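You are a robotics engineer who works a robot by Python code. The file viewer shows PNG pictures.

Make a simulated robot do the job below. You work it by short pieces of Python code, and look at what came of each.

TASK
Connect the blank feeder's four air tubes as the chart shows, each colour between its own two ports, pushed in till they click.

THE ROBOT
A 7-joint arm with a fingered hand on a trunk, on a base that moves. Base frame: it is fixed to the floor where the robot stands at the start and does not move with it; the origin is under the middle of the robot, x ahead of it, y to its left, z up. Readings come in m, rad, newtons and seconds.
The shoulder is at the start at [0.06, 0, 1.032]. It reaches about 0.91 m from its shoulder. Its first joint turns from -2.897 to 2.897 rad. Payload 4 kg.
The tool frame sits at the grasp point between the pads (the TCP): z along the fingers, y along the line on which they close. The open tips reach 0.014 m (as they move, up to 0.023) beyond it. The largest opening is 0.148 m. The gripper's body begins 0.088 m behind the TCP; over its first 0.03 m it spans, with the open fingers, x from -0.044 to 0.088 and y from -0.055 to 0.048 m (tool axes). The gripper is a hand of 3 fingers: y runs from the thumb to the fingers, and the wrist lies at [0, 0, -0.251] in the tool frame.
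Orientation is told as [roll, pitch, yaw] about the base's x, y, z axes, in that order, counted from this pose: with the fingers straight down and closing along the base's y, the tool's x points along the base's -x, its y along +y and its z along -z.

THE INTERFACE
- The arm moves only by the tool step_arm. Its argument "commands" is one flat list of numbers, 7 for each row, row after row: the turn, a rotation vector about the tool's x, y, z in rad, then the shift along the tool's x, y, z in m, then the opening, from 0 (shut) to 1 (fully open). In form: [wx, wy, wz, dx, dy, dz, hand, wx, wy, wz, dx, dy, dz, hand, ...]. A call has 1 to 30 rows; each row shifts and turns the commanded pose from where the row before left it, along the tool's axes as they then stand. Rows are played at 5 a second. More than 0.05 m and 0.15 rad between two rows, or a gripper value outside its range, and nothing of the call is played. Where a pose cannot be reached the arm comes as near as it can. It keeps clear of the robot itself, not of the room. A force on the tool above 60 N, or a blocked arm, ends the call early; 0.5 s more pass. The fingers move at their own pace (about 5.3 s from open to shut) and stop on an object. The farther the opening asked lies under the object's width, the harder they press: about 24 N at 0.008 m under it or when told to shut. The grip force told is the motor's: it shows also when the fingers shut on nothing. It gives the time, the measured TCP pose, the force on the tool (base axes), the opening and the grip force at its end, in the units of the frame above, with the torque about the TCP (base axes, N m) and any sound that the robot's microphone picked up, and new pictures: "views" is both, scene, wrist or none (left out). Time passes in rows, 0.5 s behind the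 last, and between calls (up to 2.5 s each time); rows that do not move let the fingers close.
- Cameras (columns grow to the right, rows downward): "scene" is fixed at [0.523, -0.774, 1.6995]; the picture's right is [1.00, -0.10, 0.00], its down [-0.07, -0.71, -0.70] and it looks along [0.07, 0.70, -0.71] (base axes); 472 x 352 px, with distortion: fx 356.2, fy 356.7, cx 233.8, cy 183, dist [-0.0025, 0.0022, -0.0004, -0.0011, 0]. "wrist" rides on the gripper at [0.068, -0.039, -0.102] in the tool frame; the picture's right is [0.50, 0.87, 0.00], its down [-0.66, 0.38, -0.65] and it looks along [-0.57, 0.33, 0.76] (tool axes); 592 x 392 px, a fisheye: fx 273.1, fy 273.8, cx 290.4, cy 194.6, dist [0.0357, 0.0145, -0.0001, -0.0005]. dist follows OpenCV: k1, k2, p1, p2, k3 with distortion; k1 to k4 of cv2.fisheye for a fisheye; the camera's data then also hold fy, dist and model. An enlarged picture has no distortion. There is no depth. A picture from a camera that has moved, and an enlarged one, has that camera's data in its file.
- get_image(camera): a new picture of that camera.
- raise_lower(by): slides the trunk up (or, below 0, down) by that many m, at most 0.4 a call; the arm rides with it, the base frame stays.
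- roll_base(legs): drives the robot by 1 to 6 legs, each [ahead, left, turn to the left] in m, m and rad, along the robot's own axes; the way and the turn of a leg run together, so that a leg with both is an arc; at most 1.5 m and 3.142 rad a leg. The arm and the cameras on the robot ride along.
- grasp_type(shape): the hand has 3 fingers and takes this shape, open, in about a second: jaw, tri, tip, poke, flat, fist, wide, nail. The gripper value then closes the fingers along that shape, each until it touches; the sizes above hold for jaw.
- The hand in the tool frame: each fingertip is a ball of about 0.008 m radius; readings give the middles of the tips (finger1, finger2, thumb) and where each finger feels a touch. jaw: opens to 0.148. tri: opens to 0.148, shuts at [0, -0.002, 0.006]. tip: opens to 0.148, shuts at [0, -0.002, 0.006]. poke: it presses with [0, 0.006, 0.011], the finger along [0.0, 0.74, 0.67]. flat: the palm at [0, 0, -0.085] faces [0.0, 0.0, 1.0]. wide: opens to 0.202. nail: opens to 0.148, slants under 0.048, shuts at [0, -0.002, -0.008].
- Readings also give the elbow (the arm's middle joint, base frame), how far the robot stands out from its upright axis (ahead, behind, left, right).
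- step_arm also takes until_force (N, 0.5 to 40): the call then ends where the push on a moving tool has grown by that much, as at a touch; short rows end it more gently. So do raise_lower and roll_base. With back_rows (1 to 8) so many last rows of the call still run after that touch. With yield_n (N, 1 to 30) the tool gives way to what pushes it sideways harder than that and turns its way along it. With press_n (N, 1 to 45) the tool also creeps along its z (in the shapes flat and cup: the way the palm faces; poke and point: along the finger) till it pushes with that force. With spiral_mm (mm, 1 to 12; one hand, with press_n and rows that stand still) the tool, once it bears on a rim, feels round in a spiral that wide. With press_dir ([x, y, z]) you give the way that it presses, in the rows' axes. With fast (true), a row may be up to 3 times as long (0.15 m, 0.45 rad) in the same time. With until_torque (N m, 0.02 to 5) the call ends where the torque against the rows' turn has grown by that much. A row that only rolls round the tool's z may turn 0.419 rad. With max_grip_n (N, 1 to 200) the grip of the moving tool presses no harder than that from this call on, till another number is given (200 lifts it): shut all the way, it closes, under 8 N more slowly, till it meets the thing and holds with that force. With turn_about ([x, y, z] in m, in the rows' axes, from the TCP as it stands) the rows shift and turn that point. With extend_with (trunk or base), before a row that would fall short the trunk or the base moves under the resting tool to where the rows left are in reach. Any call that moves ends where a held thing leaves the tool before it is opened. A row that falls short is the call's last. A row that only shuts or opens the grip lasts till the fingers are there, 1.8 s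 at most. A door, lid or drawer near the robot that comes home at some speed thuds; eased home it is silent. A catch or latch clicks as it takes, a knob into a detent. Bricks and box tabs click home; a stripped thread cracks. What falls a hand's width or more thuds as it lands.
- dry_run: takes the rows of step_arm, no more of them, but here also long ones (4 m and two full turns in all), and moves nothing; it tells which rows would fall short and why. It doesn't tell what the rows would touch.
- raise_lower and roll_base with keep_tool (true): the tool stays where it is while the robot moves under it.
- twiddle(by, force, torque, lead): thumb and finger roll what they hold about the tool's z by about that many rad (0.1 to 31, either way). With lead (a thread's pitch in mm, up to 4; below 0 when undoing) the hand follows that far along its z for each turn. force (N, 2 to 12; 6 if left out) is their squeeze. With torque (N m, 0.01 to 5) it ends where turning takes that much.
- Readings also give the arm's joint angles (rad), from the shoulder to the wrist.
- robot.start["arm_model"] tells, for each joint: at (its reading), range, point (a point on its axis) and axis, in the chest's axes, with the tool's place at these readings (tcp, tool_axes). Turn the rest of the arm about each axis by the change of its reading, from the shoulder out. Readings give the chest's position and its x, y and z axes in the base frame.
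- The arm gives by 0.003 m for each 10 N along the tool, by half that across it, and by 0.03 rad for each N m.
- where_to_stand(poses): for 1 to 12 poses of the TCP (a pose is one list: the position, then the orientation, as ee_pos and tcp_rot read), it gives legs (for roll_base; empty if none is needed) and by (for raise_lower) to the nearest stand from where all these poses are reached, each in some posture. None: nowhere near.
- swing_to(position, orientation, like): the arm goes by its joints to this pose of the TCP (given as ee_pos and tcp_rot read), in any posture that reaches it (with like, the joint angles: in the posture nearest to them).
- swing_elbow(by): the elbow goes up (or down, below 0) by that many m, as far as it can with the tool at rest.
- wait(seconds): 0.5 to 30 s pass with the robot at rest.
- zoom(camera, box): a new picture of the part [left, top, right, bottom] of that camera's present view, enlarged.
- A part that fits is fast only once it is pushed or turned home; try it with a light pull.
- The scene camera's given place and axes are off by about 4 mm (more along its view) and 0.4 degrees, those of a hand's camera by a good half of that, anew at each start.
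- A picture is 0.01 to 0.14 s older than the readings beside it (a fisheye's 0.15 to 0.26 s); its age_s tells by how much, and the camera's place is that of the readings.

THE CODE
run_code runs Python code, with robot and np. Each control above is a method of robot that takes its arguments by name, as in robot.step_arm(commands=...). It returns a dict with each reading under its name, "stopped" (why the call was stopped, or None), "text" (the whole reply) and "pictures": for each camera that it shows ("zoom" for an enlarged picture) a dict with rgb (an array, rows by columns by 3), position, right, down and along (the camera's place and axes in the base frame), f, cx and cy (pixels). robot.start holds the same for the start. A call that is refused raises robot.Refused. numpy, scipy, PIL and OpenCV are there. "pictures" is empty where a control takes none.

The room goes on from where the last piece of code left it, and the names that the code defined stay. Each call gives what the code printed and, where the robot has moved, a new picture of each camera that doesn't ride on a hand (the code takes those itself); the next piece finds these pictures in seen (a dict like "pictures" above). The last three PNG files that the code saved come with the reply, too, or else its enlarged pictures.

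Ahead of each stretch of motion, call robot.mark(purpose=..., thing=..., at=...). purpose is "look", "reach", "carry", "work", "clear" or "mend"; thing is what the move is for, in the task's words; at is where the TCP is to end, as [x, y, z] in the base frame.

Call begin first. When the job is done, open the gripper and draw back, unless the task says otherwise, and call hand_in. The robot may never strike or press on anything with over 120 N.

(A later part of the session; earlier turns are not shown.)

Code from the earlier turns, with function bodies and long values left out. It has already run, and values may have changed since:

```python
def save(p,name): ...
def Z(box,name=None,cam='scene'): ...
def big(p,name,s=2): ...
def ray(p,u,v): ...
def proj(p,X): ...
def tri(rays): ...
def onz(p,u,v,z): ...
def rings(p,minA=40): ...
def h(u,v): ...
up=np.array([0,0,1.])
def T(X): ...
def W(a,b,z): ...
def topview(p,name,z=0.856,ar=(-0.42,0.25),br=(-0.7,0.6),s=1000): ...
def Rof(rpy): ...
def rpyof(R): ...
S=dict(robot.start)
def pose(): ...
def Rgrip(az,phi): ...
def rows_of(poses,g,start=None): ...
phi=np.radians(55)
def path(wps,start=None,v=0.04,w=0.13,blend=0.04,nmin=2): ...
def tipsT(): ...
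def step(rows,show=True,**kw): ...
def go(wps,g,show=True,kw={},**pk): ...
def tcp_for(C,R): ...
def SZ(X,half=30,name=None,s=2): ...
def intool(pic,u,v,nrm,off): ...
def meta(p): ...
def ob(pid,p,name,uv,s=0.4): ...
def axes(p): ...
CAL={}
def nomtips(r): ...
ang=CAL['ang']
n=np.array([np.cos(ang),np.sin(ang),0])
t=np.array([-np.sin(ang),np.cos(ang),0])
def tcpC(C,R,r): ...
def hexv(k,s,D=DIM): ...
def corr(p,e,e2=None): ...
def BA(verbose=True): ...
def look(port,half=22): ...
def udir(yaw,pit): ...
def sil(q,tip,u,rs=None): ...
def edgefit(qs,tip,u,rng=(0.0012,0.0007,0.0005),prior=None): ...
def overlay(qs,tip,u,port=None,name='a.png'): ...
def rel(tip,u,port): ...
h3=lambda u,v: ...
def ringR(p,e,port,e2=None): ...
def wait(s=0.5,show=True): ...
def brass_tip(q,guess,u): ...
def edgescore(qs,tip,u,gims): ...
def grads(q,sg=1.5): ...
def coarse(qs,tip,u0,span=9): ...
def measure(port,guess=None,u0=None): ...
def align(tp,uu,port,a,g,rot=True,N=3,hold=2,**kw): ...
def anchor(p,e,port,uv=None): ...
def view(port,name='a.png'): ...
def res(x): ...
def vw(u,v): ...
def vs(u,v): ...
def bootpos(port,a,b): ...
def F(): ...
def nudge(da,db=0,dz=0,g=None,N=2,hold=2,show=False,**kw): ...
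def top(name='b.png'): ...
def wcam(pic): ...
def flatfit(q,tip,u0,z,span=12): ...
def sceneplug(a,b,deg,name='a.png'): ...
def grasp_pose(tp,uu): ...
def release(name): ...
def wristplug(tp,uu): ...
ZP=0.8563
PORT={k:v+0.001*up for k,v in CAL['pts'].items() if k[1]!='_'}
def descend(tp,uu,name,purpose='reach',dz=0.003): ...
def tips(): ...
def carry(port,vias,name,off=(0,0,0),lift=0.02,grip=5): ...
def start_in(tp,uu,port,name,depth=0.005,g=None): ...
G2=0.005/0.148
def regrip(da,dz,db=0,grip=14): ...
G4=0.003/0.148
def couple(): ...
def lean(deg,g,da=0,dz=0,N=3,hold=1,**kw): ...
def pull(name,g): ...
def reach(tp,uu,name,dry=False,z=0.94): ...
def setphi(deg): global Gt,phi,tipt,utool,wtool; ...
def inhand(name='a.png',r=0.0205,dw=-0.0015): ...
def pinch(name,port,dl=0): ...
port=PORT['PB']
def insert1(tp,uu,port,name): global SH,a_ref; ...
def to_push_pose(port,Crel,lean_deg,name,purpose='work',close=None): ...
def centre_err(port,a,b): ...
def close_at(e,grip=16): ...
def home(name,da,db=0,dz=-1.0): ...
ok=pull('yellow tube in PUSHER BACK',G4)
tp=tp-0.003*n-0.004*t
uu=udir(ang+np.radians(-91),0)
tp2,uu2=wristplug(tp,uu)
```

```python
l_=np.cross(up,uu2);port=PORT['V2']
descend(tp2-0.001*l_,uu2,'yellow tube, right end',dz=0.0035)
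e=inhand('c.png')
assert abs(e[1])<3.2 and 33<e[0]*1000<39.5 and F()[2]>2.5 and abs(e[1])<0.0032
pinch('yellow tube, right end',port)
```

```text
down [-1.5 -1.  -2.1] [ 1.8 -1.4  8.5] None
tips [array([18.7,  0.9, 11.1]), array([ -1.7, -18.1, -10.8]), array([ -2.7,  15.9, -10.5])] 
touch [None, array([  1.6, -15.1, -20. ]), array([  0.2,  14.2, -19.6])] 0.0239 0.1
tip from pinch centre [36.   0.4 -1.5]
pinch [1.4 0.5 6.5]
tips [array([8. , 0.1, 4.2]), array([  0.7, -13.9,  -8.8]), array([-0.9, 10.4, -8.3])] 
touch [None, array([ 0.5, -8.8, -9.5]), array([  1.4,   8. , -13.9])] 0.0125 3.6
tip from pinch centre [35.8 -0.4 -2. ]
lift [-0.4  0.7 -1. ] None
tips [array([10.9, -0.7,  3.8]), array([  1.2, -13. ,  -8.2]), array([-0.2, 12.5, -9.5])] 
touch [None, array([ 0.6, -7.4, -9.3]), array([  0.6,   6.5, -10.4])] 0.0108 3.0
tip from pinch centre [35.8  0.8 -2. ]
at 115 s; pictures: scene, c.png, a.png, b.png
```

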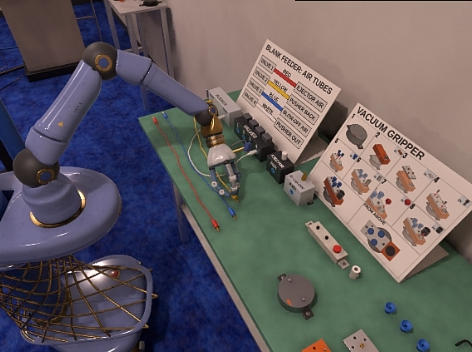

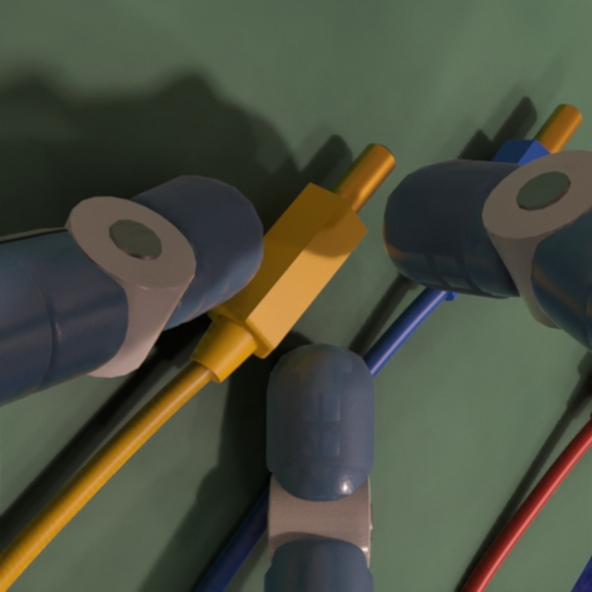

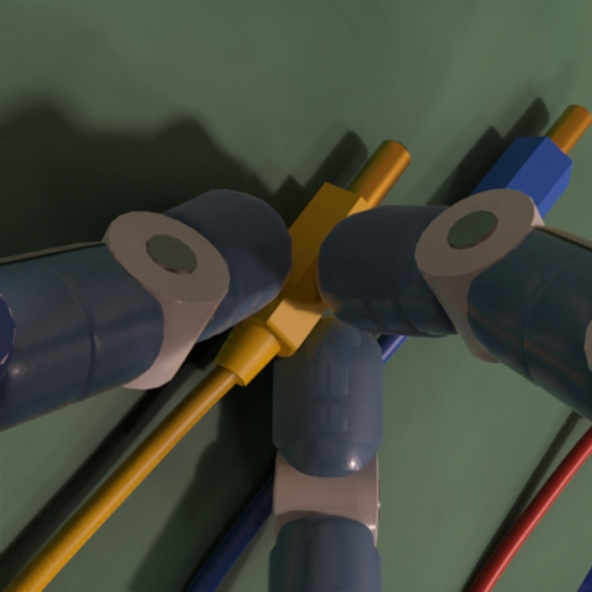

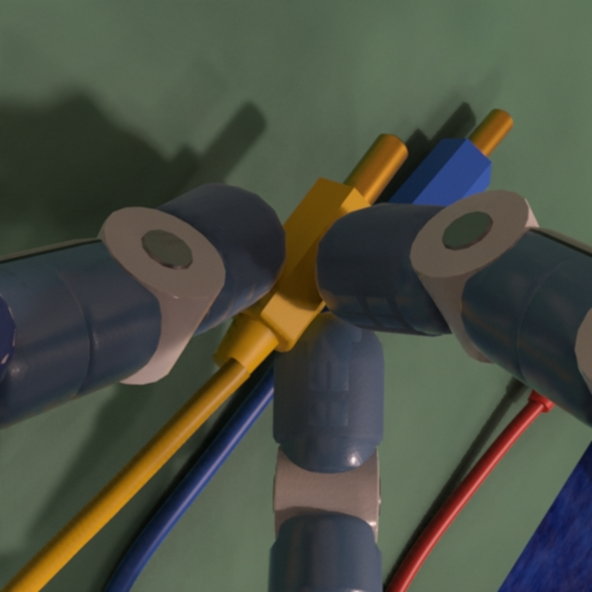

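```python
OFF=(-0.002,-0.0025,-0.0005)
if carry(port,[(-0.15,-0.08,0.95,-68),(-0.10,0.065,0.935,-10)],'yellow tube, right end',off=OFF,lift=0):
    top()
    tp,uu,M_=measure(port)
```

```text
20 every row is in reach
carried [-0.6 -0.8 -2. ] [ 0.3  0.7 -0.4] [-0.33, 0.564, 0.131, 1.951, 0.431, -0.22, 0.613] None None
tips [array([9.6, 1.4, 4. ]), array([  1.2, -13. ,  -8.2]), array([-0.2, 12.5, -9.5])] 
touch [None, array([-0.1, -7.5, -8.6]), array([ 1.4,  6.9, -9.6])] 0.0121 2.9
anchor [ 2.4  4.2 -0.4] 0.74 gap 0.23
tip-port mm a,b,z [-11.55   1.42  -2.31] yaw,pitch deg [ 4.91 -0.33]
tip-port mm a,b,z [-11.24   1.63  -2.45] yaw,pitch deg [ 5.44 -0.12]
rms 1.99 in grip frame [ 0.0355 -0.     -0.0119] [ 0.9949  0.1006 -0.0092]
at 119 s; pictures: scene, b.png, a.png
```

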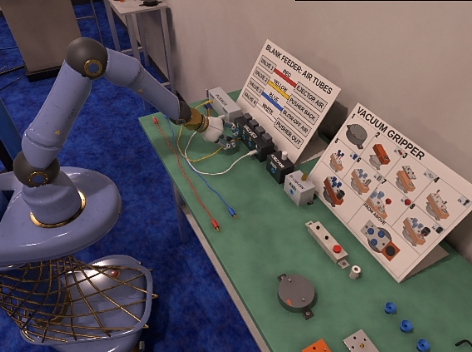

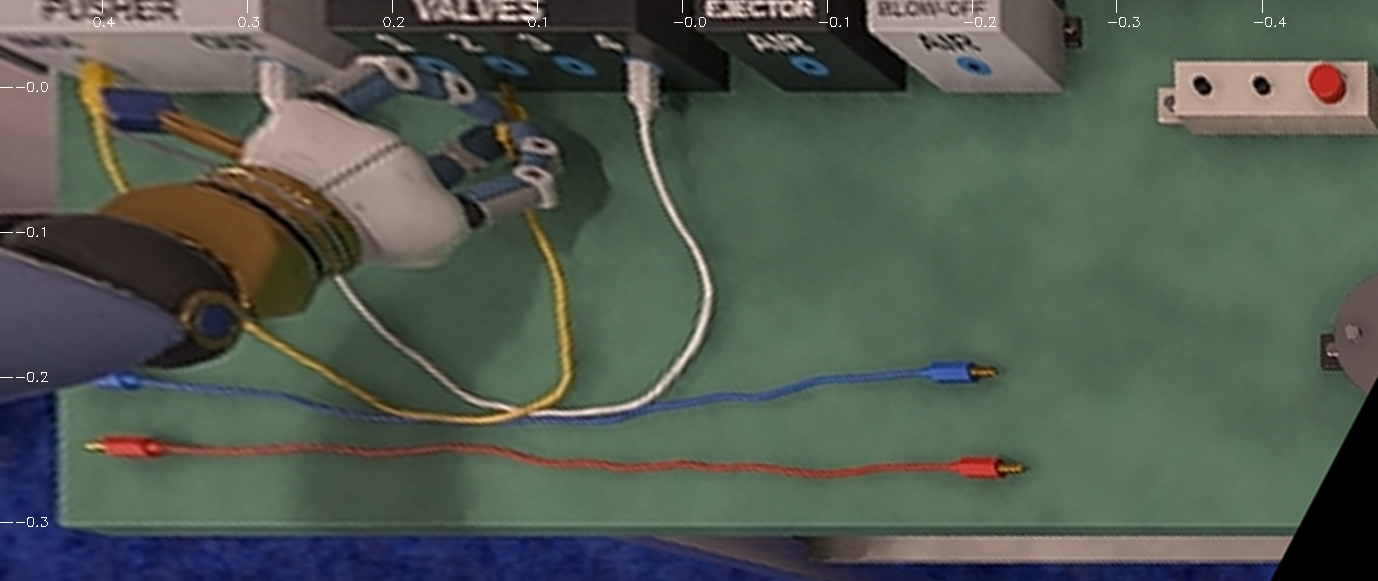

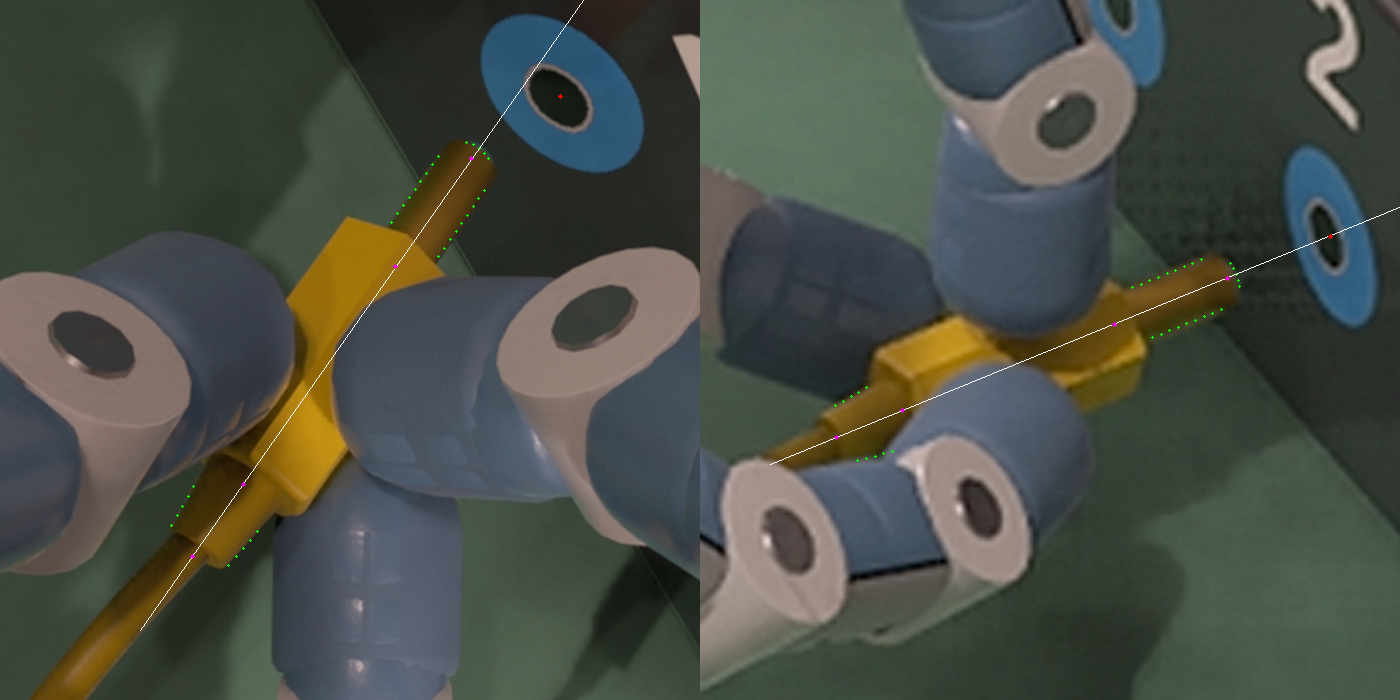

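```python
def insert1(tp,uu,port,name):
    global a_ref,SH
    p,R=pose();a_ref=(tp-port)@n-(p-port)@n;SH=M_[2]['position']-corr(M_[0],CAL['ew'])['position']
    start_in(tp,uu,port,name,depth=0.0035)
    view(port,'b.png')
    if F()[0]<-3: print('RESISTS');return False
    return True
insert1(tp,uu,port,'yellow tube into VALVE 2')
```

```text
in [ 2.2 -1.   1.1] [-1.  -0.4  0. ] None
tips [array([ 8.9, -0. ,  4.5]), array([  0.7, -13. ,  -7.4]), array([-0.6, 13. , -9.2])] 
touch [None, array([  0.6,  -7. , -10. ]), array([-0.6,  6.9, -9.7])] 0.0127 3.0
at 120 s; pictures: scene, b.png
```

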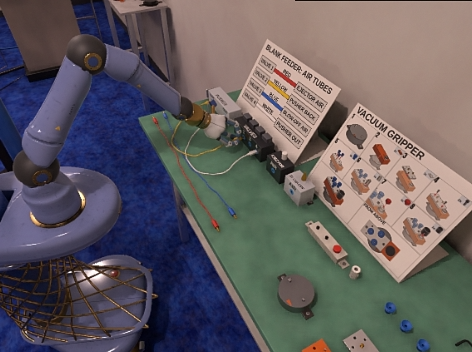

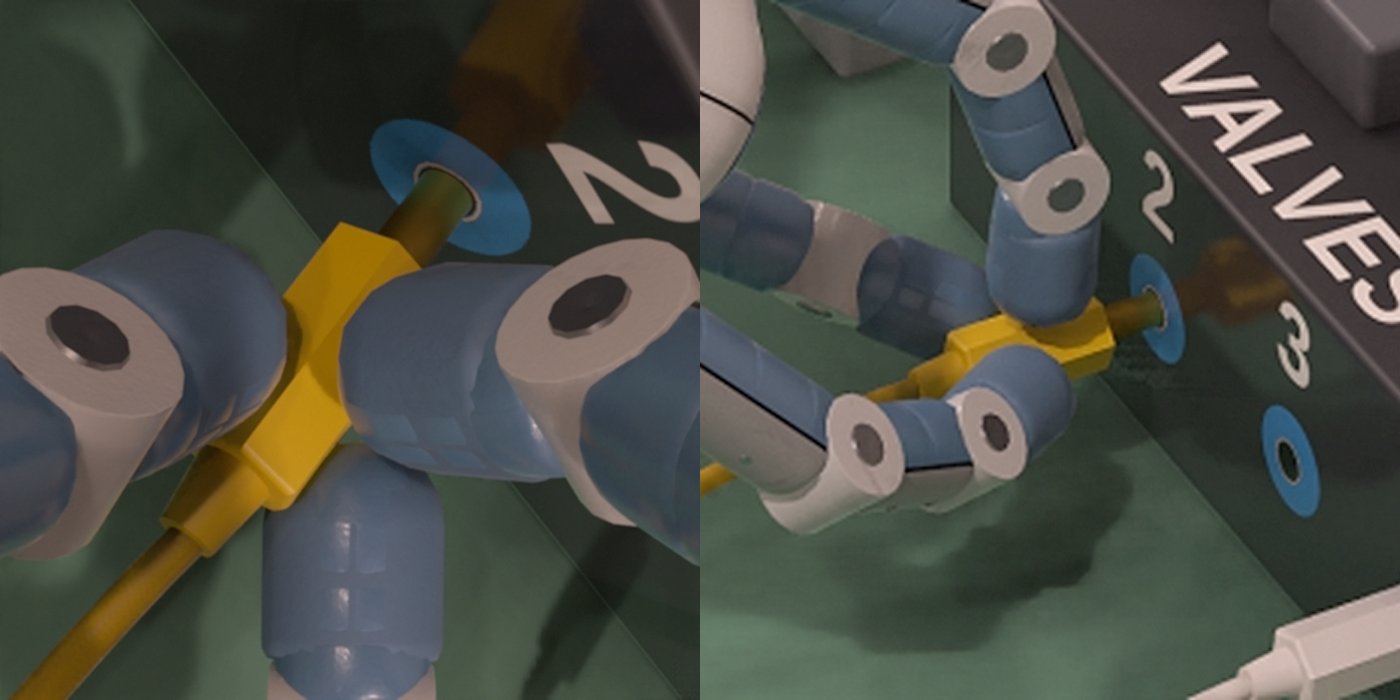

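```python
nudge(0.7,0,-0.5,g=G2,N=1,hold=2,max_grip_n=8);tips()
if S['finger_force']>6:
    nudge(5,0,0,g=G2,N=3);tips()
wv,sv=view(port)
```

```text
T [-32.9  92.5 891.6] F [-2.4  0.2  0.1] grip 0.0121 6.6 []
tips [array([ 7.7, -0.5,  3.1]), array([  0.7, -13. ,  -7.4]), array([-1.1, 12.4, -9.2])] 
touch [array([12.2,  0.1, -5.4]), array([ 0.4, -7.4, -9.5]), array([ 0.7,  5.7, -9.8])] 0.0121 6.6
T [-28.7  93.9 890.5] F [-2.7 -0.9  1. ] grip 0.0105 8.2 []
tips [array([4.6, 0.3, 1.3]), array([  1.4, -10.1,  -5.8]), array([-0.8,  8.3, -6.4])] 
touch [None, array([  5.7,  -6.5, -12.5]), array([  1.7,   5.3, -10.8])] 0.0105 8.2
at 123 s; pictures: scene, a.png
```

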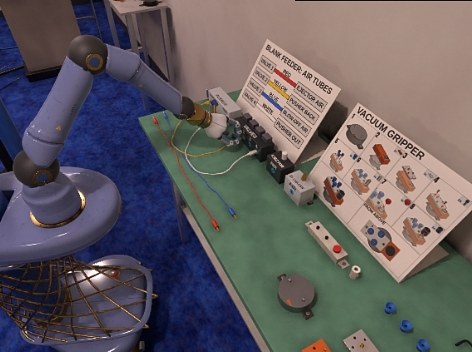

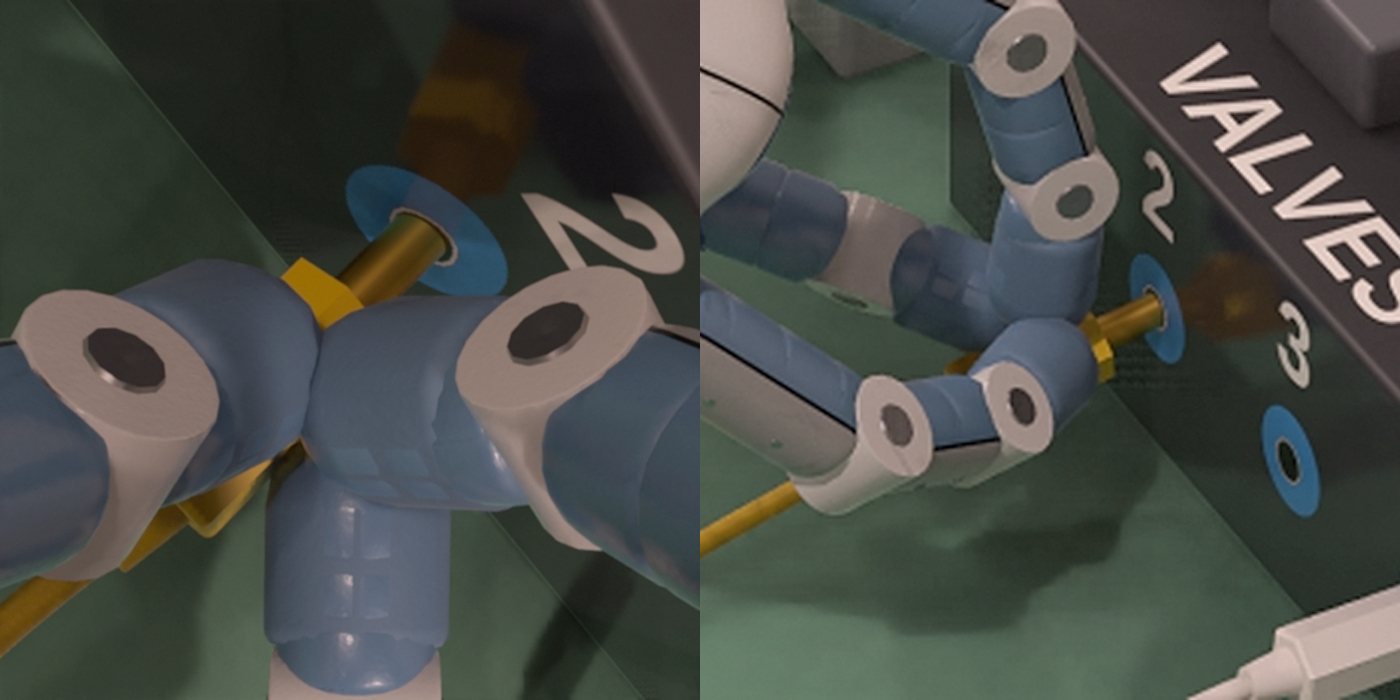

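```python
to_push_pose(port,(-33,-0.3,-8.5),68,'yellow tube into VALVE 2')
setphi(68)
wv,sv=view(port)
```

```text
at [0.9 0.5 0.9] [0.2 0.6 0.2] None [-0.222, 0.724, 0.251, 2.084, 0.119, -0.85, 0.822]
tips [array([17.8,  0.4, 10. ]), array([ -3. , -16. , -11.6]), array([ -1.9,  17. , -11.2])] 
touch [] 0.0235 0.0
at 125 s; pictures: scene, a.png
```

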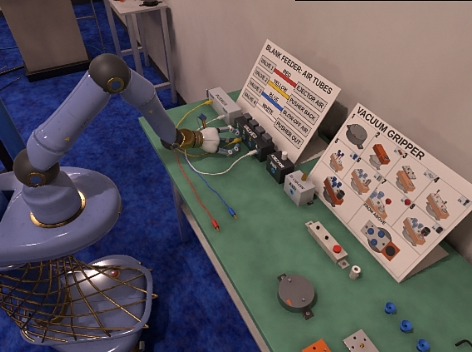

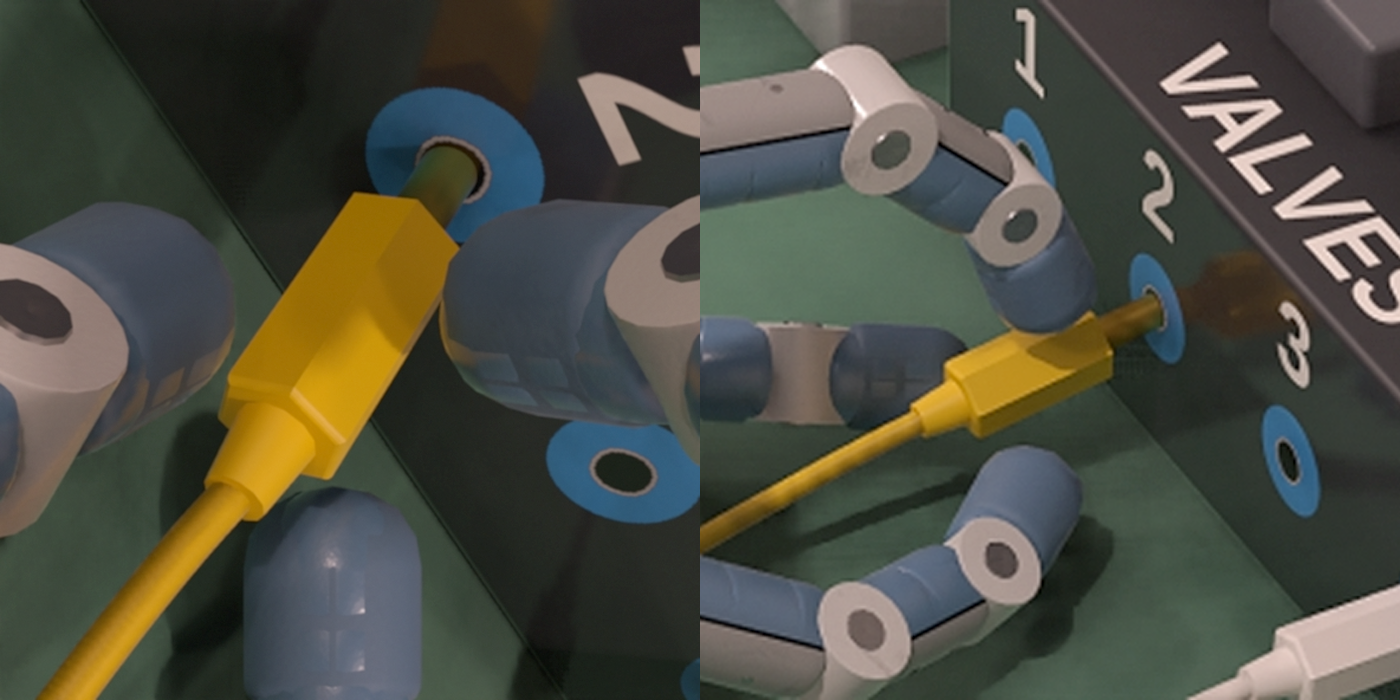

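```python
e,Xb=centre_err(port,(229,500),(917,423))
def level(Xb,port,da=3.5):
    d=(T(Xb)-T(port))*1000
    nudge(da,-0.72*d[1],-0.68*d[2],g=G4,N=3);print('couple',couple());tips()
assert np.abs(e).max()<4.5
e[1]-=0.4
close_at(e);level(Xb,port)
wv,sv=view(port)
```

```text
boot-port [-45.3964   0.3749  -7.8076] gap 0.4223663356233581
C now [-33.9389  -1.211   -8.8026] move [ 0.3895  1.488  -1.098 ] sh [ 0.0006  0.0028 -0.0016]
closed [-38.9  90.3 879.6] [-0.2  0.1  1. ] [ 0.01 -0.07  0.01]
tips [array([11.4,  0.2, 10.4]), array([  2.4, -11.8,  -7.5]), array([ 2.5, 11.4, -8.5])] 
touch [array([14.3,  0.9,  5.4]), array([ 1.8, -6.5, -5.1]), array([ 2.6,  7.5, -4.8])] 0.0116 16.0
T [-36.9  89.3 882.9] F [-2.2  1.3 -0.4] grip 0.012 16.1 []
couple [ 0.01 -0.01  0.  ]
tips [array([ 8.8,  1.4, 10.1]), array([  1.9, -10.2,  -8. ]), array([ 2.5, 11.4, -8.5])] 
touch [array([9.5, 0.7, 4. ]), array([ 1.4, -6. , -5.4]), array([ 2.8,  6.7, -5.6])] 0.012 16.1
at 128 s; pictures: scene, a.png
```

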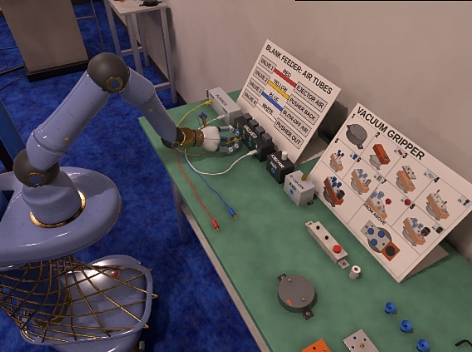

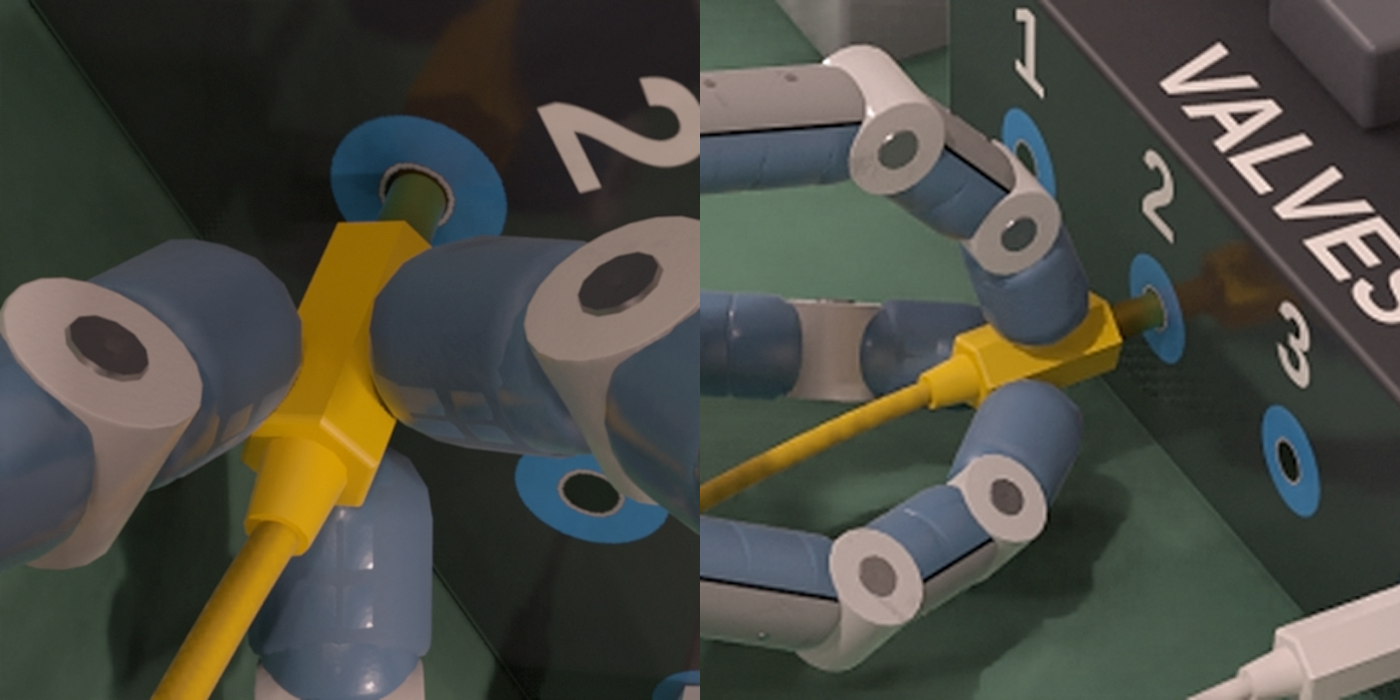

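```python
def finish(port,name,a,b,rel_name):
    global wv,sv
    Xb=bootpos(port,a,b);d=(T(Xb)-T(port))*1000
    hd=home(name,16+(-44.4-d[0]),float(np.clip(-0.6*(d[1]-0.4),-1.5,1.5)),float(np.clip(-1-0.5*d[2],-2,0.5)))
    if hd and 'snap' in hd:
        ok=pull(name,G4);wv,sv=view(port)
        if ok: release(rel_name);top();return True
    wv,sv=view(port);return False
print(finish(port,'yellow tube into VALVE 2',(277,538),(925,390),'yellow tube, right end'))
```

```text
boot-port [-45.2289  -2.039    0.7031] gap 0.23184949390878548
T [-23.3  91.1 883. ] F [-12.3   0.2   2.3] grip 0.0128 16.5 ['heard: snap']
couple [-0.03 -0.04  0.04]
tips [array([8.9, 1.1, 8.8]), array([  2. , -10.5,  -9.1]), array([ 2.5, 11.4, -8.5])] 
touch [array([10.9,  0.9,  4.2]), array([ 1.9, -5.8, -5.6]), array([ 3.2,  8.6, -5.5])] 0.0128 16.5
T [-25.2  90.7 882.7] F [4.1 0.9 0.1] grip 0.0118 16.3 []
released [-0.9 -0.2  0. ] 0.0252 None None
True
at 134 s; pictures: scene, a.png, b.png
```

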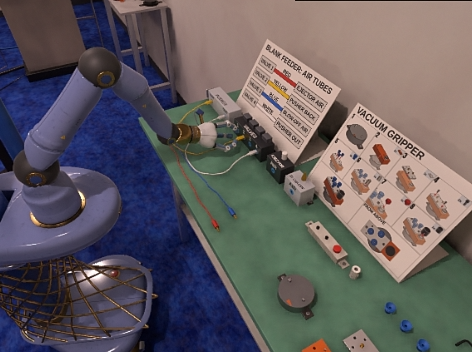

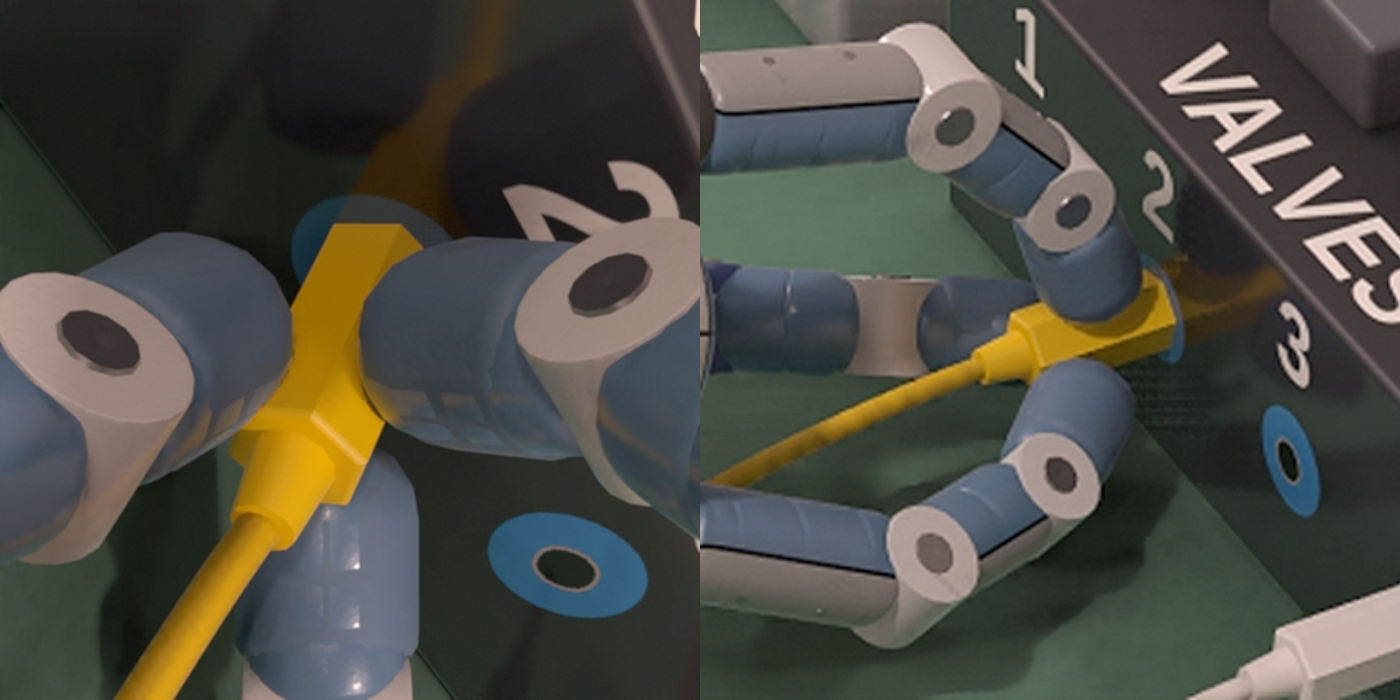

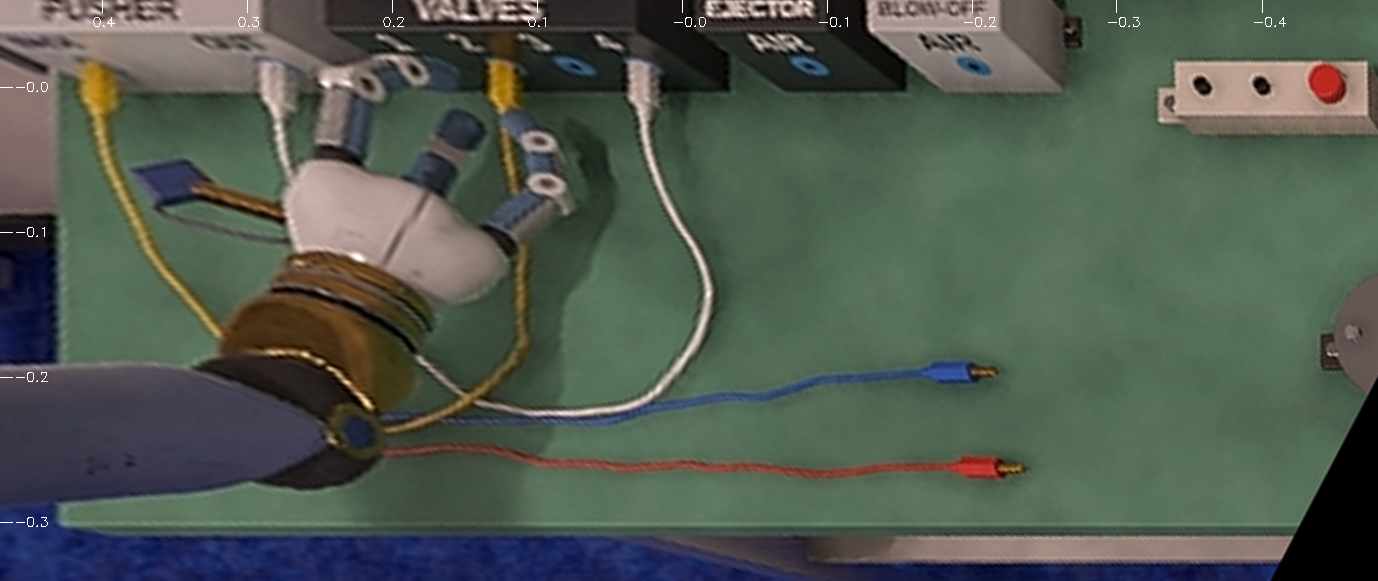

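```python
setphi(47)
tp=W(-0.201,0.421,ZP);uu=udir(ang+np.radians(88),0)
reach(tp,uu,'blue tube, left end')
top('c.png')
tp2,uu2=wristplug(tp,uu)
```

```text
18 every row is in reach
err [-0.5  1.3  1.3] [-0.209, 0.679, 0.585, 1.834, -2.33, -0.607, 2.248] elbow [0.2875, 0.0685, 1.277] None None
plug tip [-197.   416.7  856.3] dir 84.6 rms 1.83
at 138 s; pictures: scene, c.png, a.png, b.png
```

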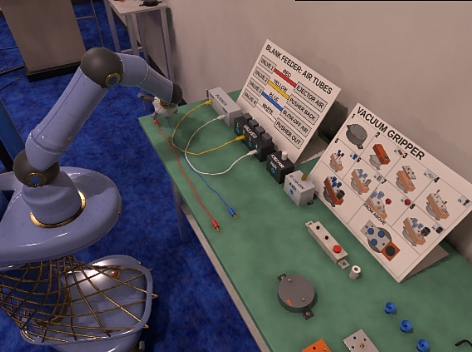

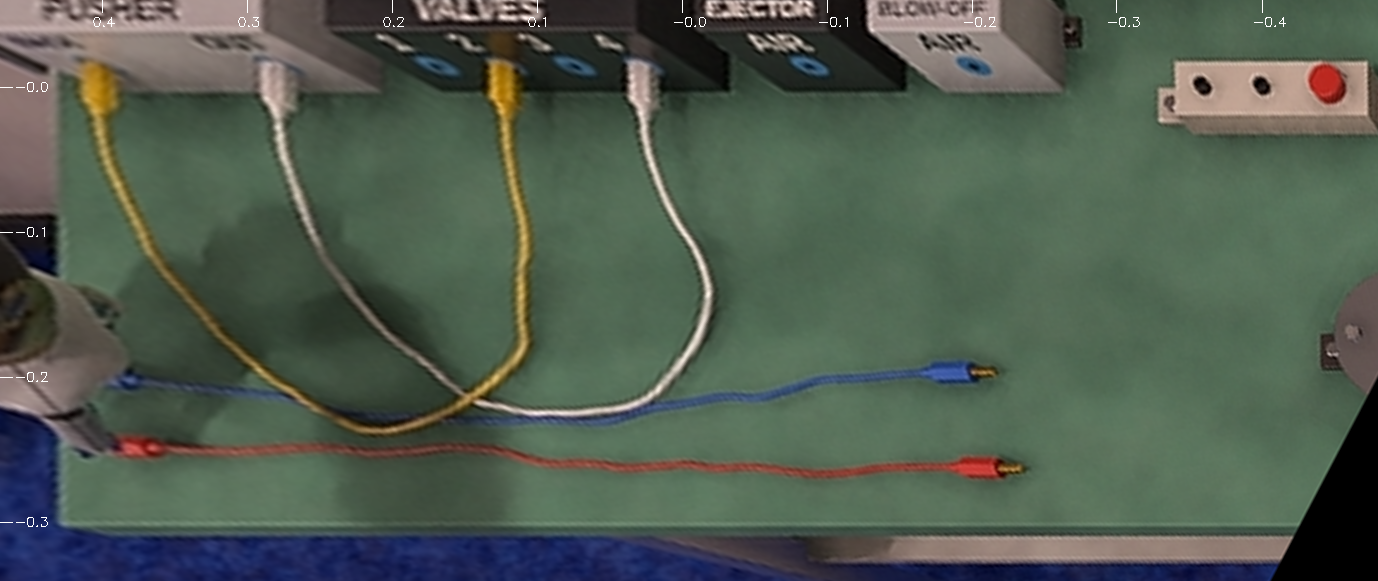

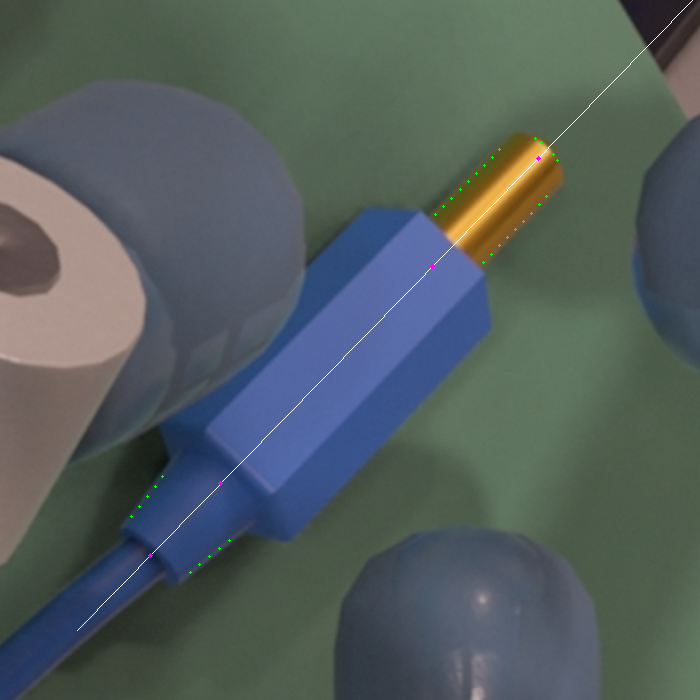

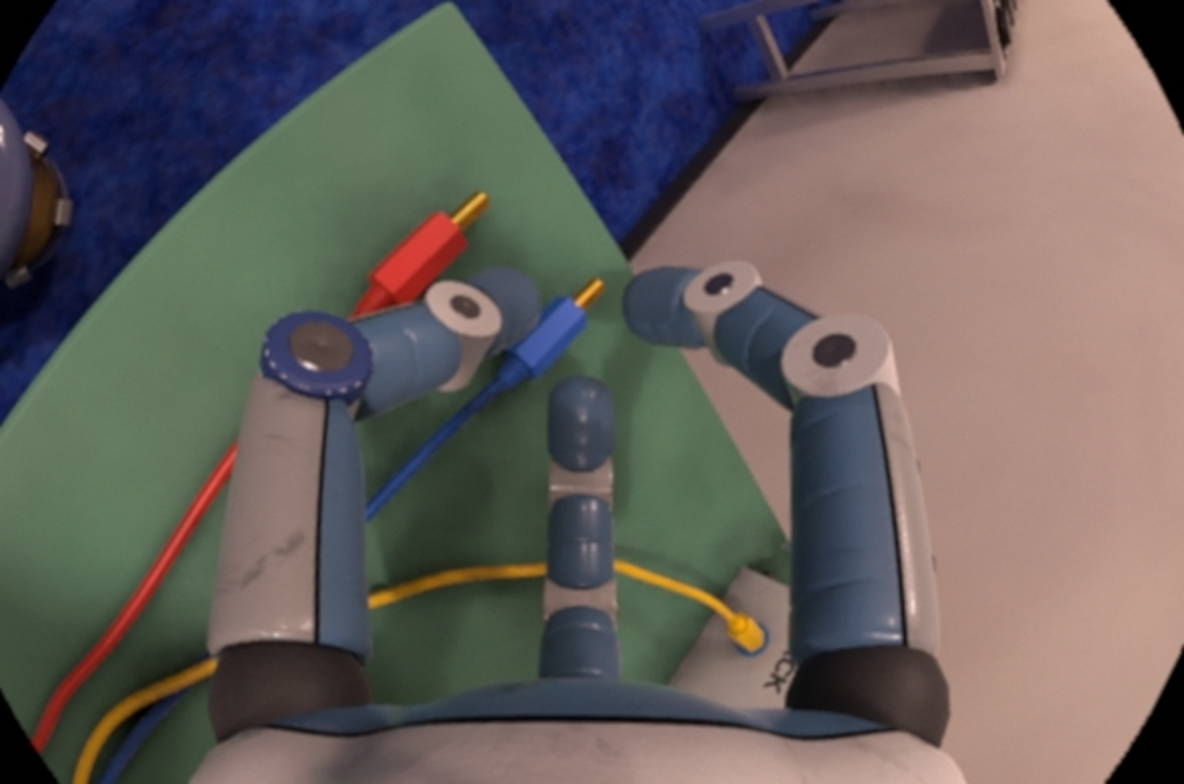

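```python
def pick(tp2,uu2,name,port):
    l_=np.cross(up,uu2)
    descend(tp2-0.0008*l_,uu2,name,dz=0.003)
    e=inhand('c.png')
    assert 33<e[0]*1000<39.5 and F()[2]>2.5 and abs(e[1])<0.0035
    pinch(name,port)
port=PORT['V3']
pick(tp2,uu2,'blue tube, left end',port)
```

```text
down [ 1.9  0.9 -2.2] [-0.7  0.7  5.8] None
tips [array([17.5,  0.5, 11.9]), array([ -2.1, -17.8, -10.9]), array([ -3.1,  16.3, -10.4])] 
touch [None, array([ -1. , -18.6, -19.9]), array([ -0.1,  14.8, -20. ])] 0.0251 0.0
tip from pinch centre [36.   0.  -1.5]
pinch [-0.7 -0.   2.3]
tips [array([11.8, -0.1,  6.5]), array([  0.4, -13.2,  -8.6]), array([ 0.5, 11.7, -8.9])] 
touch [None, array([-0.4, -6.9, -9.2]), array([  1.2,   7.2, -13.4])] 0.013 2.7
tip from pinch centre [35.5 -0.9 -2. ]
lift [-0.2  0.1 -0.8] None
tips [array([11.8, -0.1,  6.5]), array([ -0.3, -13.3,  -9.1]), array([-0.1, 11.6, -9.6])] 
touch [None, array([ -0.5,  -7.3, -10.6]), array([ -0.7,   5.9, -10.6])] 0.0134 2.5
tip from pinch centre [35.  -1.3 -2. ]
at 143 s; pictures: scene, c.png, a.png, b.png
```

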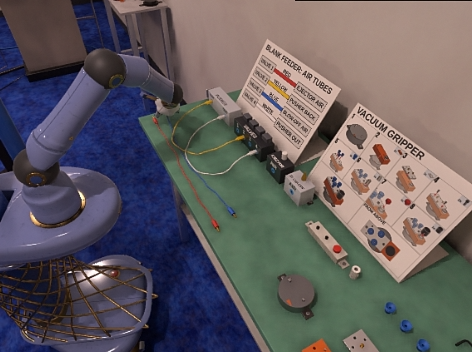

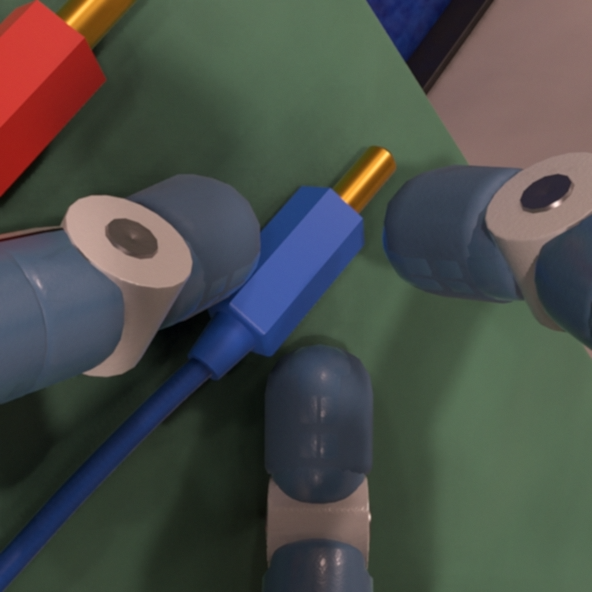

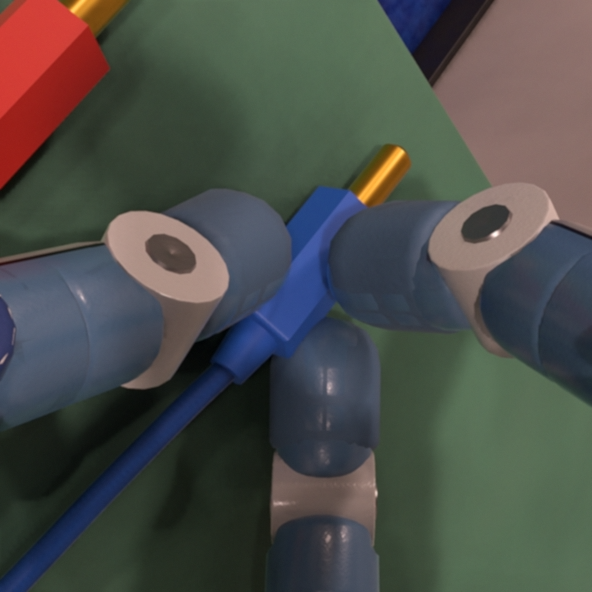

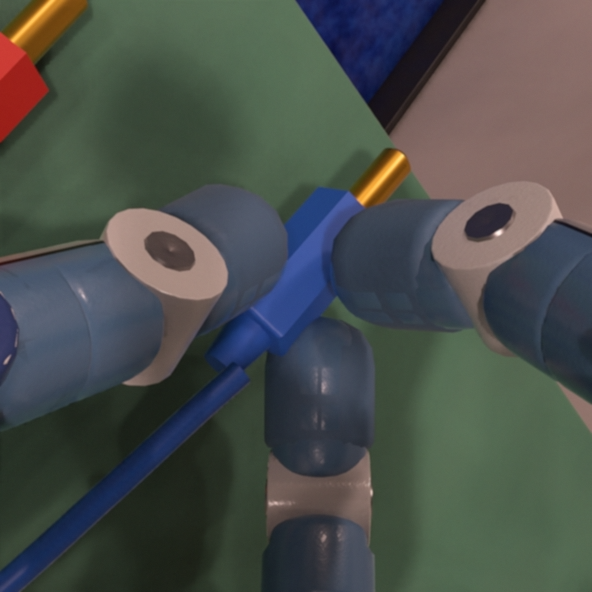

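```python
G=0.006/0.148
robot.mark(purpose='carry',thing='blue tube, left end',at=(port-0.047*n+0.012*up).tolist())
wps=[(W(-0.275,0.36,0.93),Rgrip(ang+np.radians(92),phi)),(W(-0.275,0.25,1.0),Rgrip(ang+np.radians(75),phi))]
print(robot.dry_run(commands=rows_of(wps,G))['text'].split('\n')[0])
go(wps,G,show=False,v=0.028,w=0.11,kw=dict(max_grip_n=4));tips();print(F())
big(Z([120,70,290,240]),'a.png',3)
```

```text
every row is in reach
rows 10 err mm(a,b,z) [-0.23  1.62  0.7 ] rot [-0.0033 -0.0023  0.0022] stopped None
tips [array([11.8, -0.1,  6.5]), array([ -0.3, -13.3,  -9.1]), array([-0.1, 11.6, -9.6])] 
touch [None, array([ -0.3,  -7. , -11.4]), array([ -0.7,   6.4, -10.9])] 0.0146 2.9
[-0.3 -0.5 -1.3]
at 145 s; pictures: scene, a.png
```

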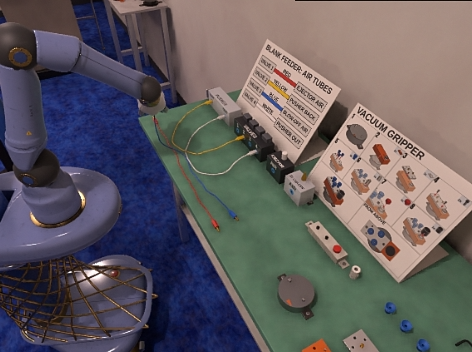

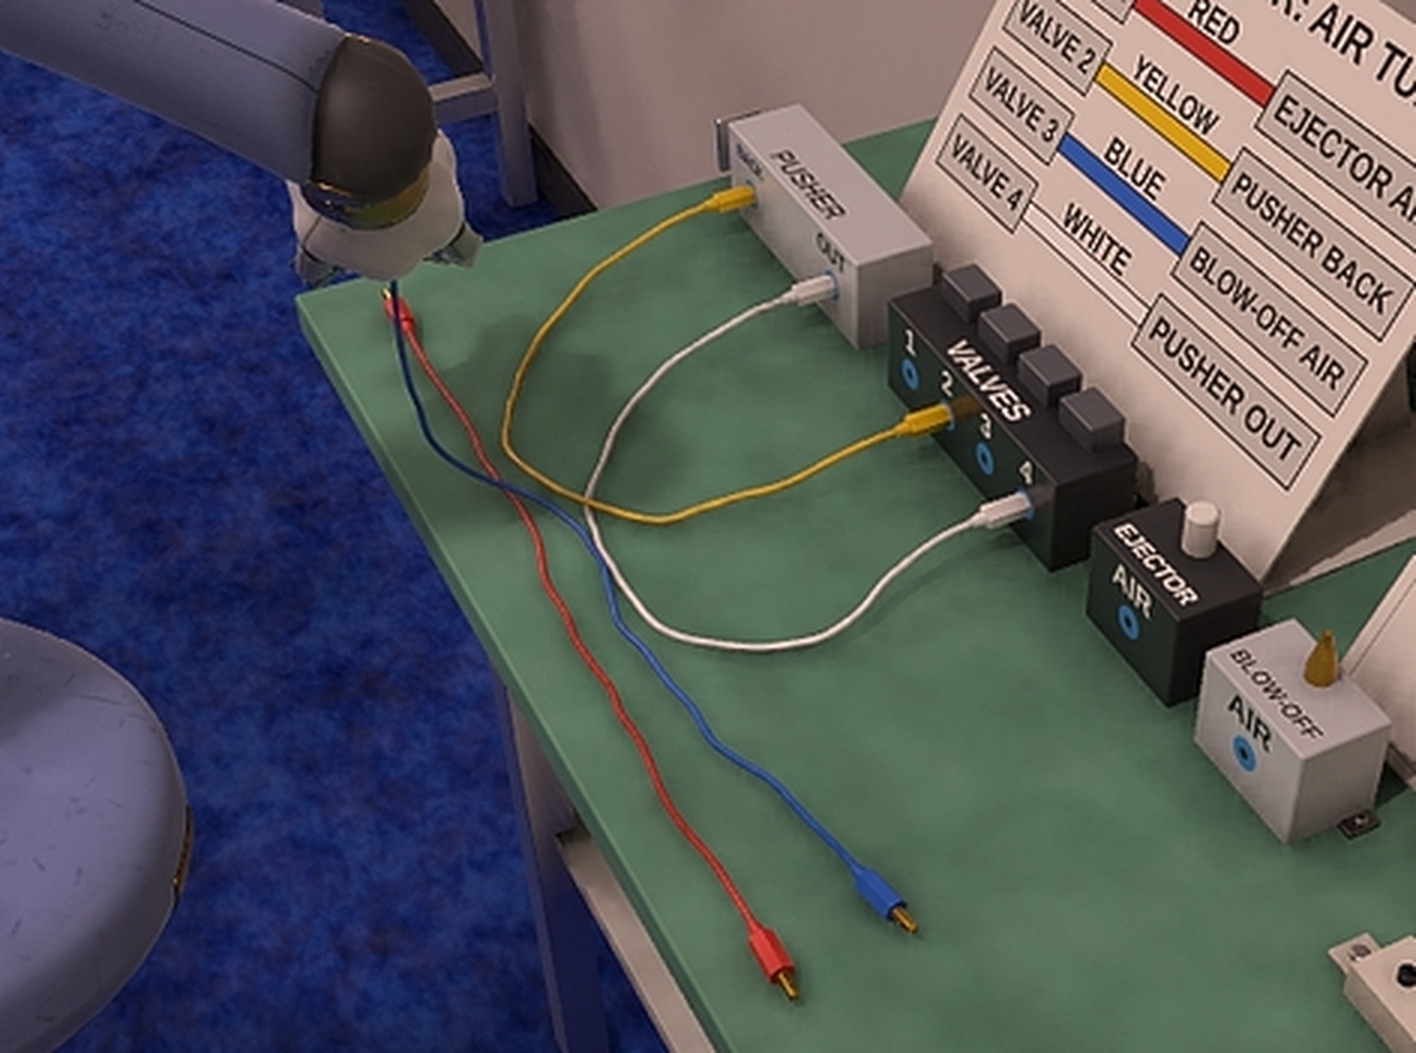

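```python
OFF=(-0.002,-0.003,0.0005)
if carry(port,[(-0.15,0.15,1.02,45),(-0.075,0.055,0.95,8)],'blue tube, left end',off=OFF,lift=0,grip=4):
    top()
    tp,uu,M_=measure(port)
```

```text
19 every row is in reach
carried [ 1.6  0.3 -0.2] [ 0.6  0.3 -0.1] [0.403, 0.815, 0.965, 1.946, -2.142, 0.496, 2.737] None None
tips [array([11.8, -0.1,  6.5]), array([ -0.7, -12.2, -10.3]), array([-0.1, 11.6, -9.6])] 
touch [None, array([ -0.4,  -7. , -11. ]), array([ -0. ,   7.3, -10.6])] 0.0134 3.0
anchor [ 2.1  3.9 -0.6] 0.74 gap 0.05
tip-port mm a,b,z [-10.17  -1.67  -2.17] yaw,pitch deg [-1.44  0.56]
tip-port mm a,b,z [-9.58 -2.06 -2.71] yaw,pitch deg [-2.22 -0.42]
rms 1.88 in grip frame [ 0.0352 -0.0042 -0.0149] [ 0.9991 -0.0396 -0.0173]
at 149 s; pictures: scene, b.png, a.png
```

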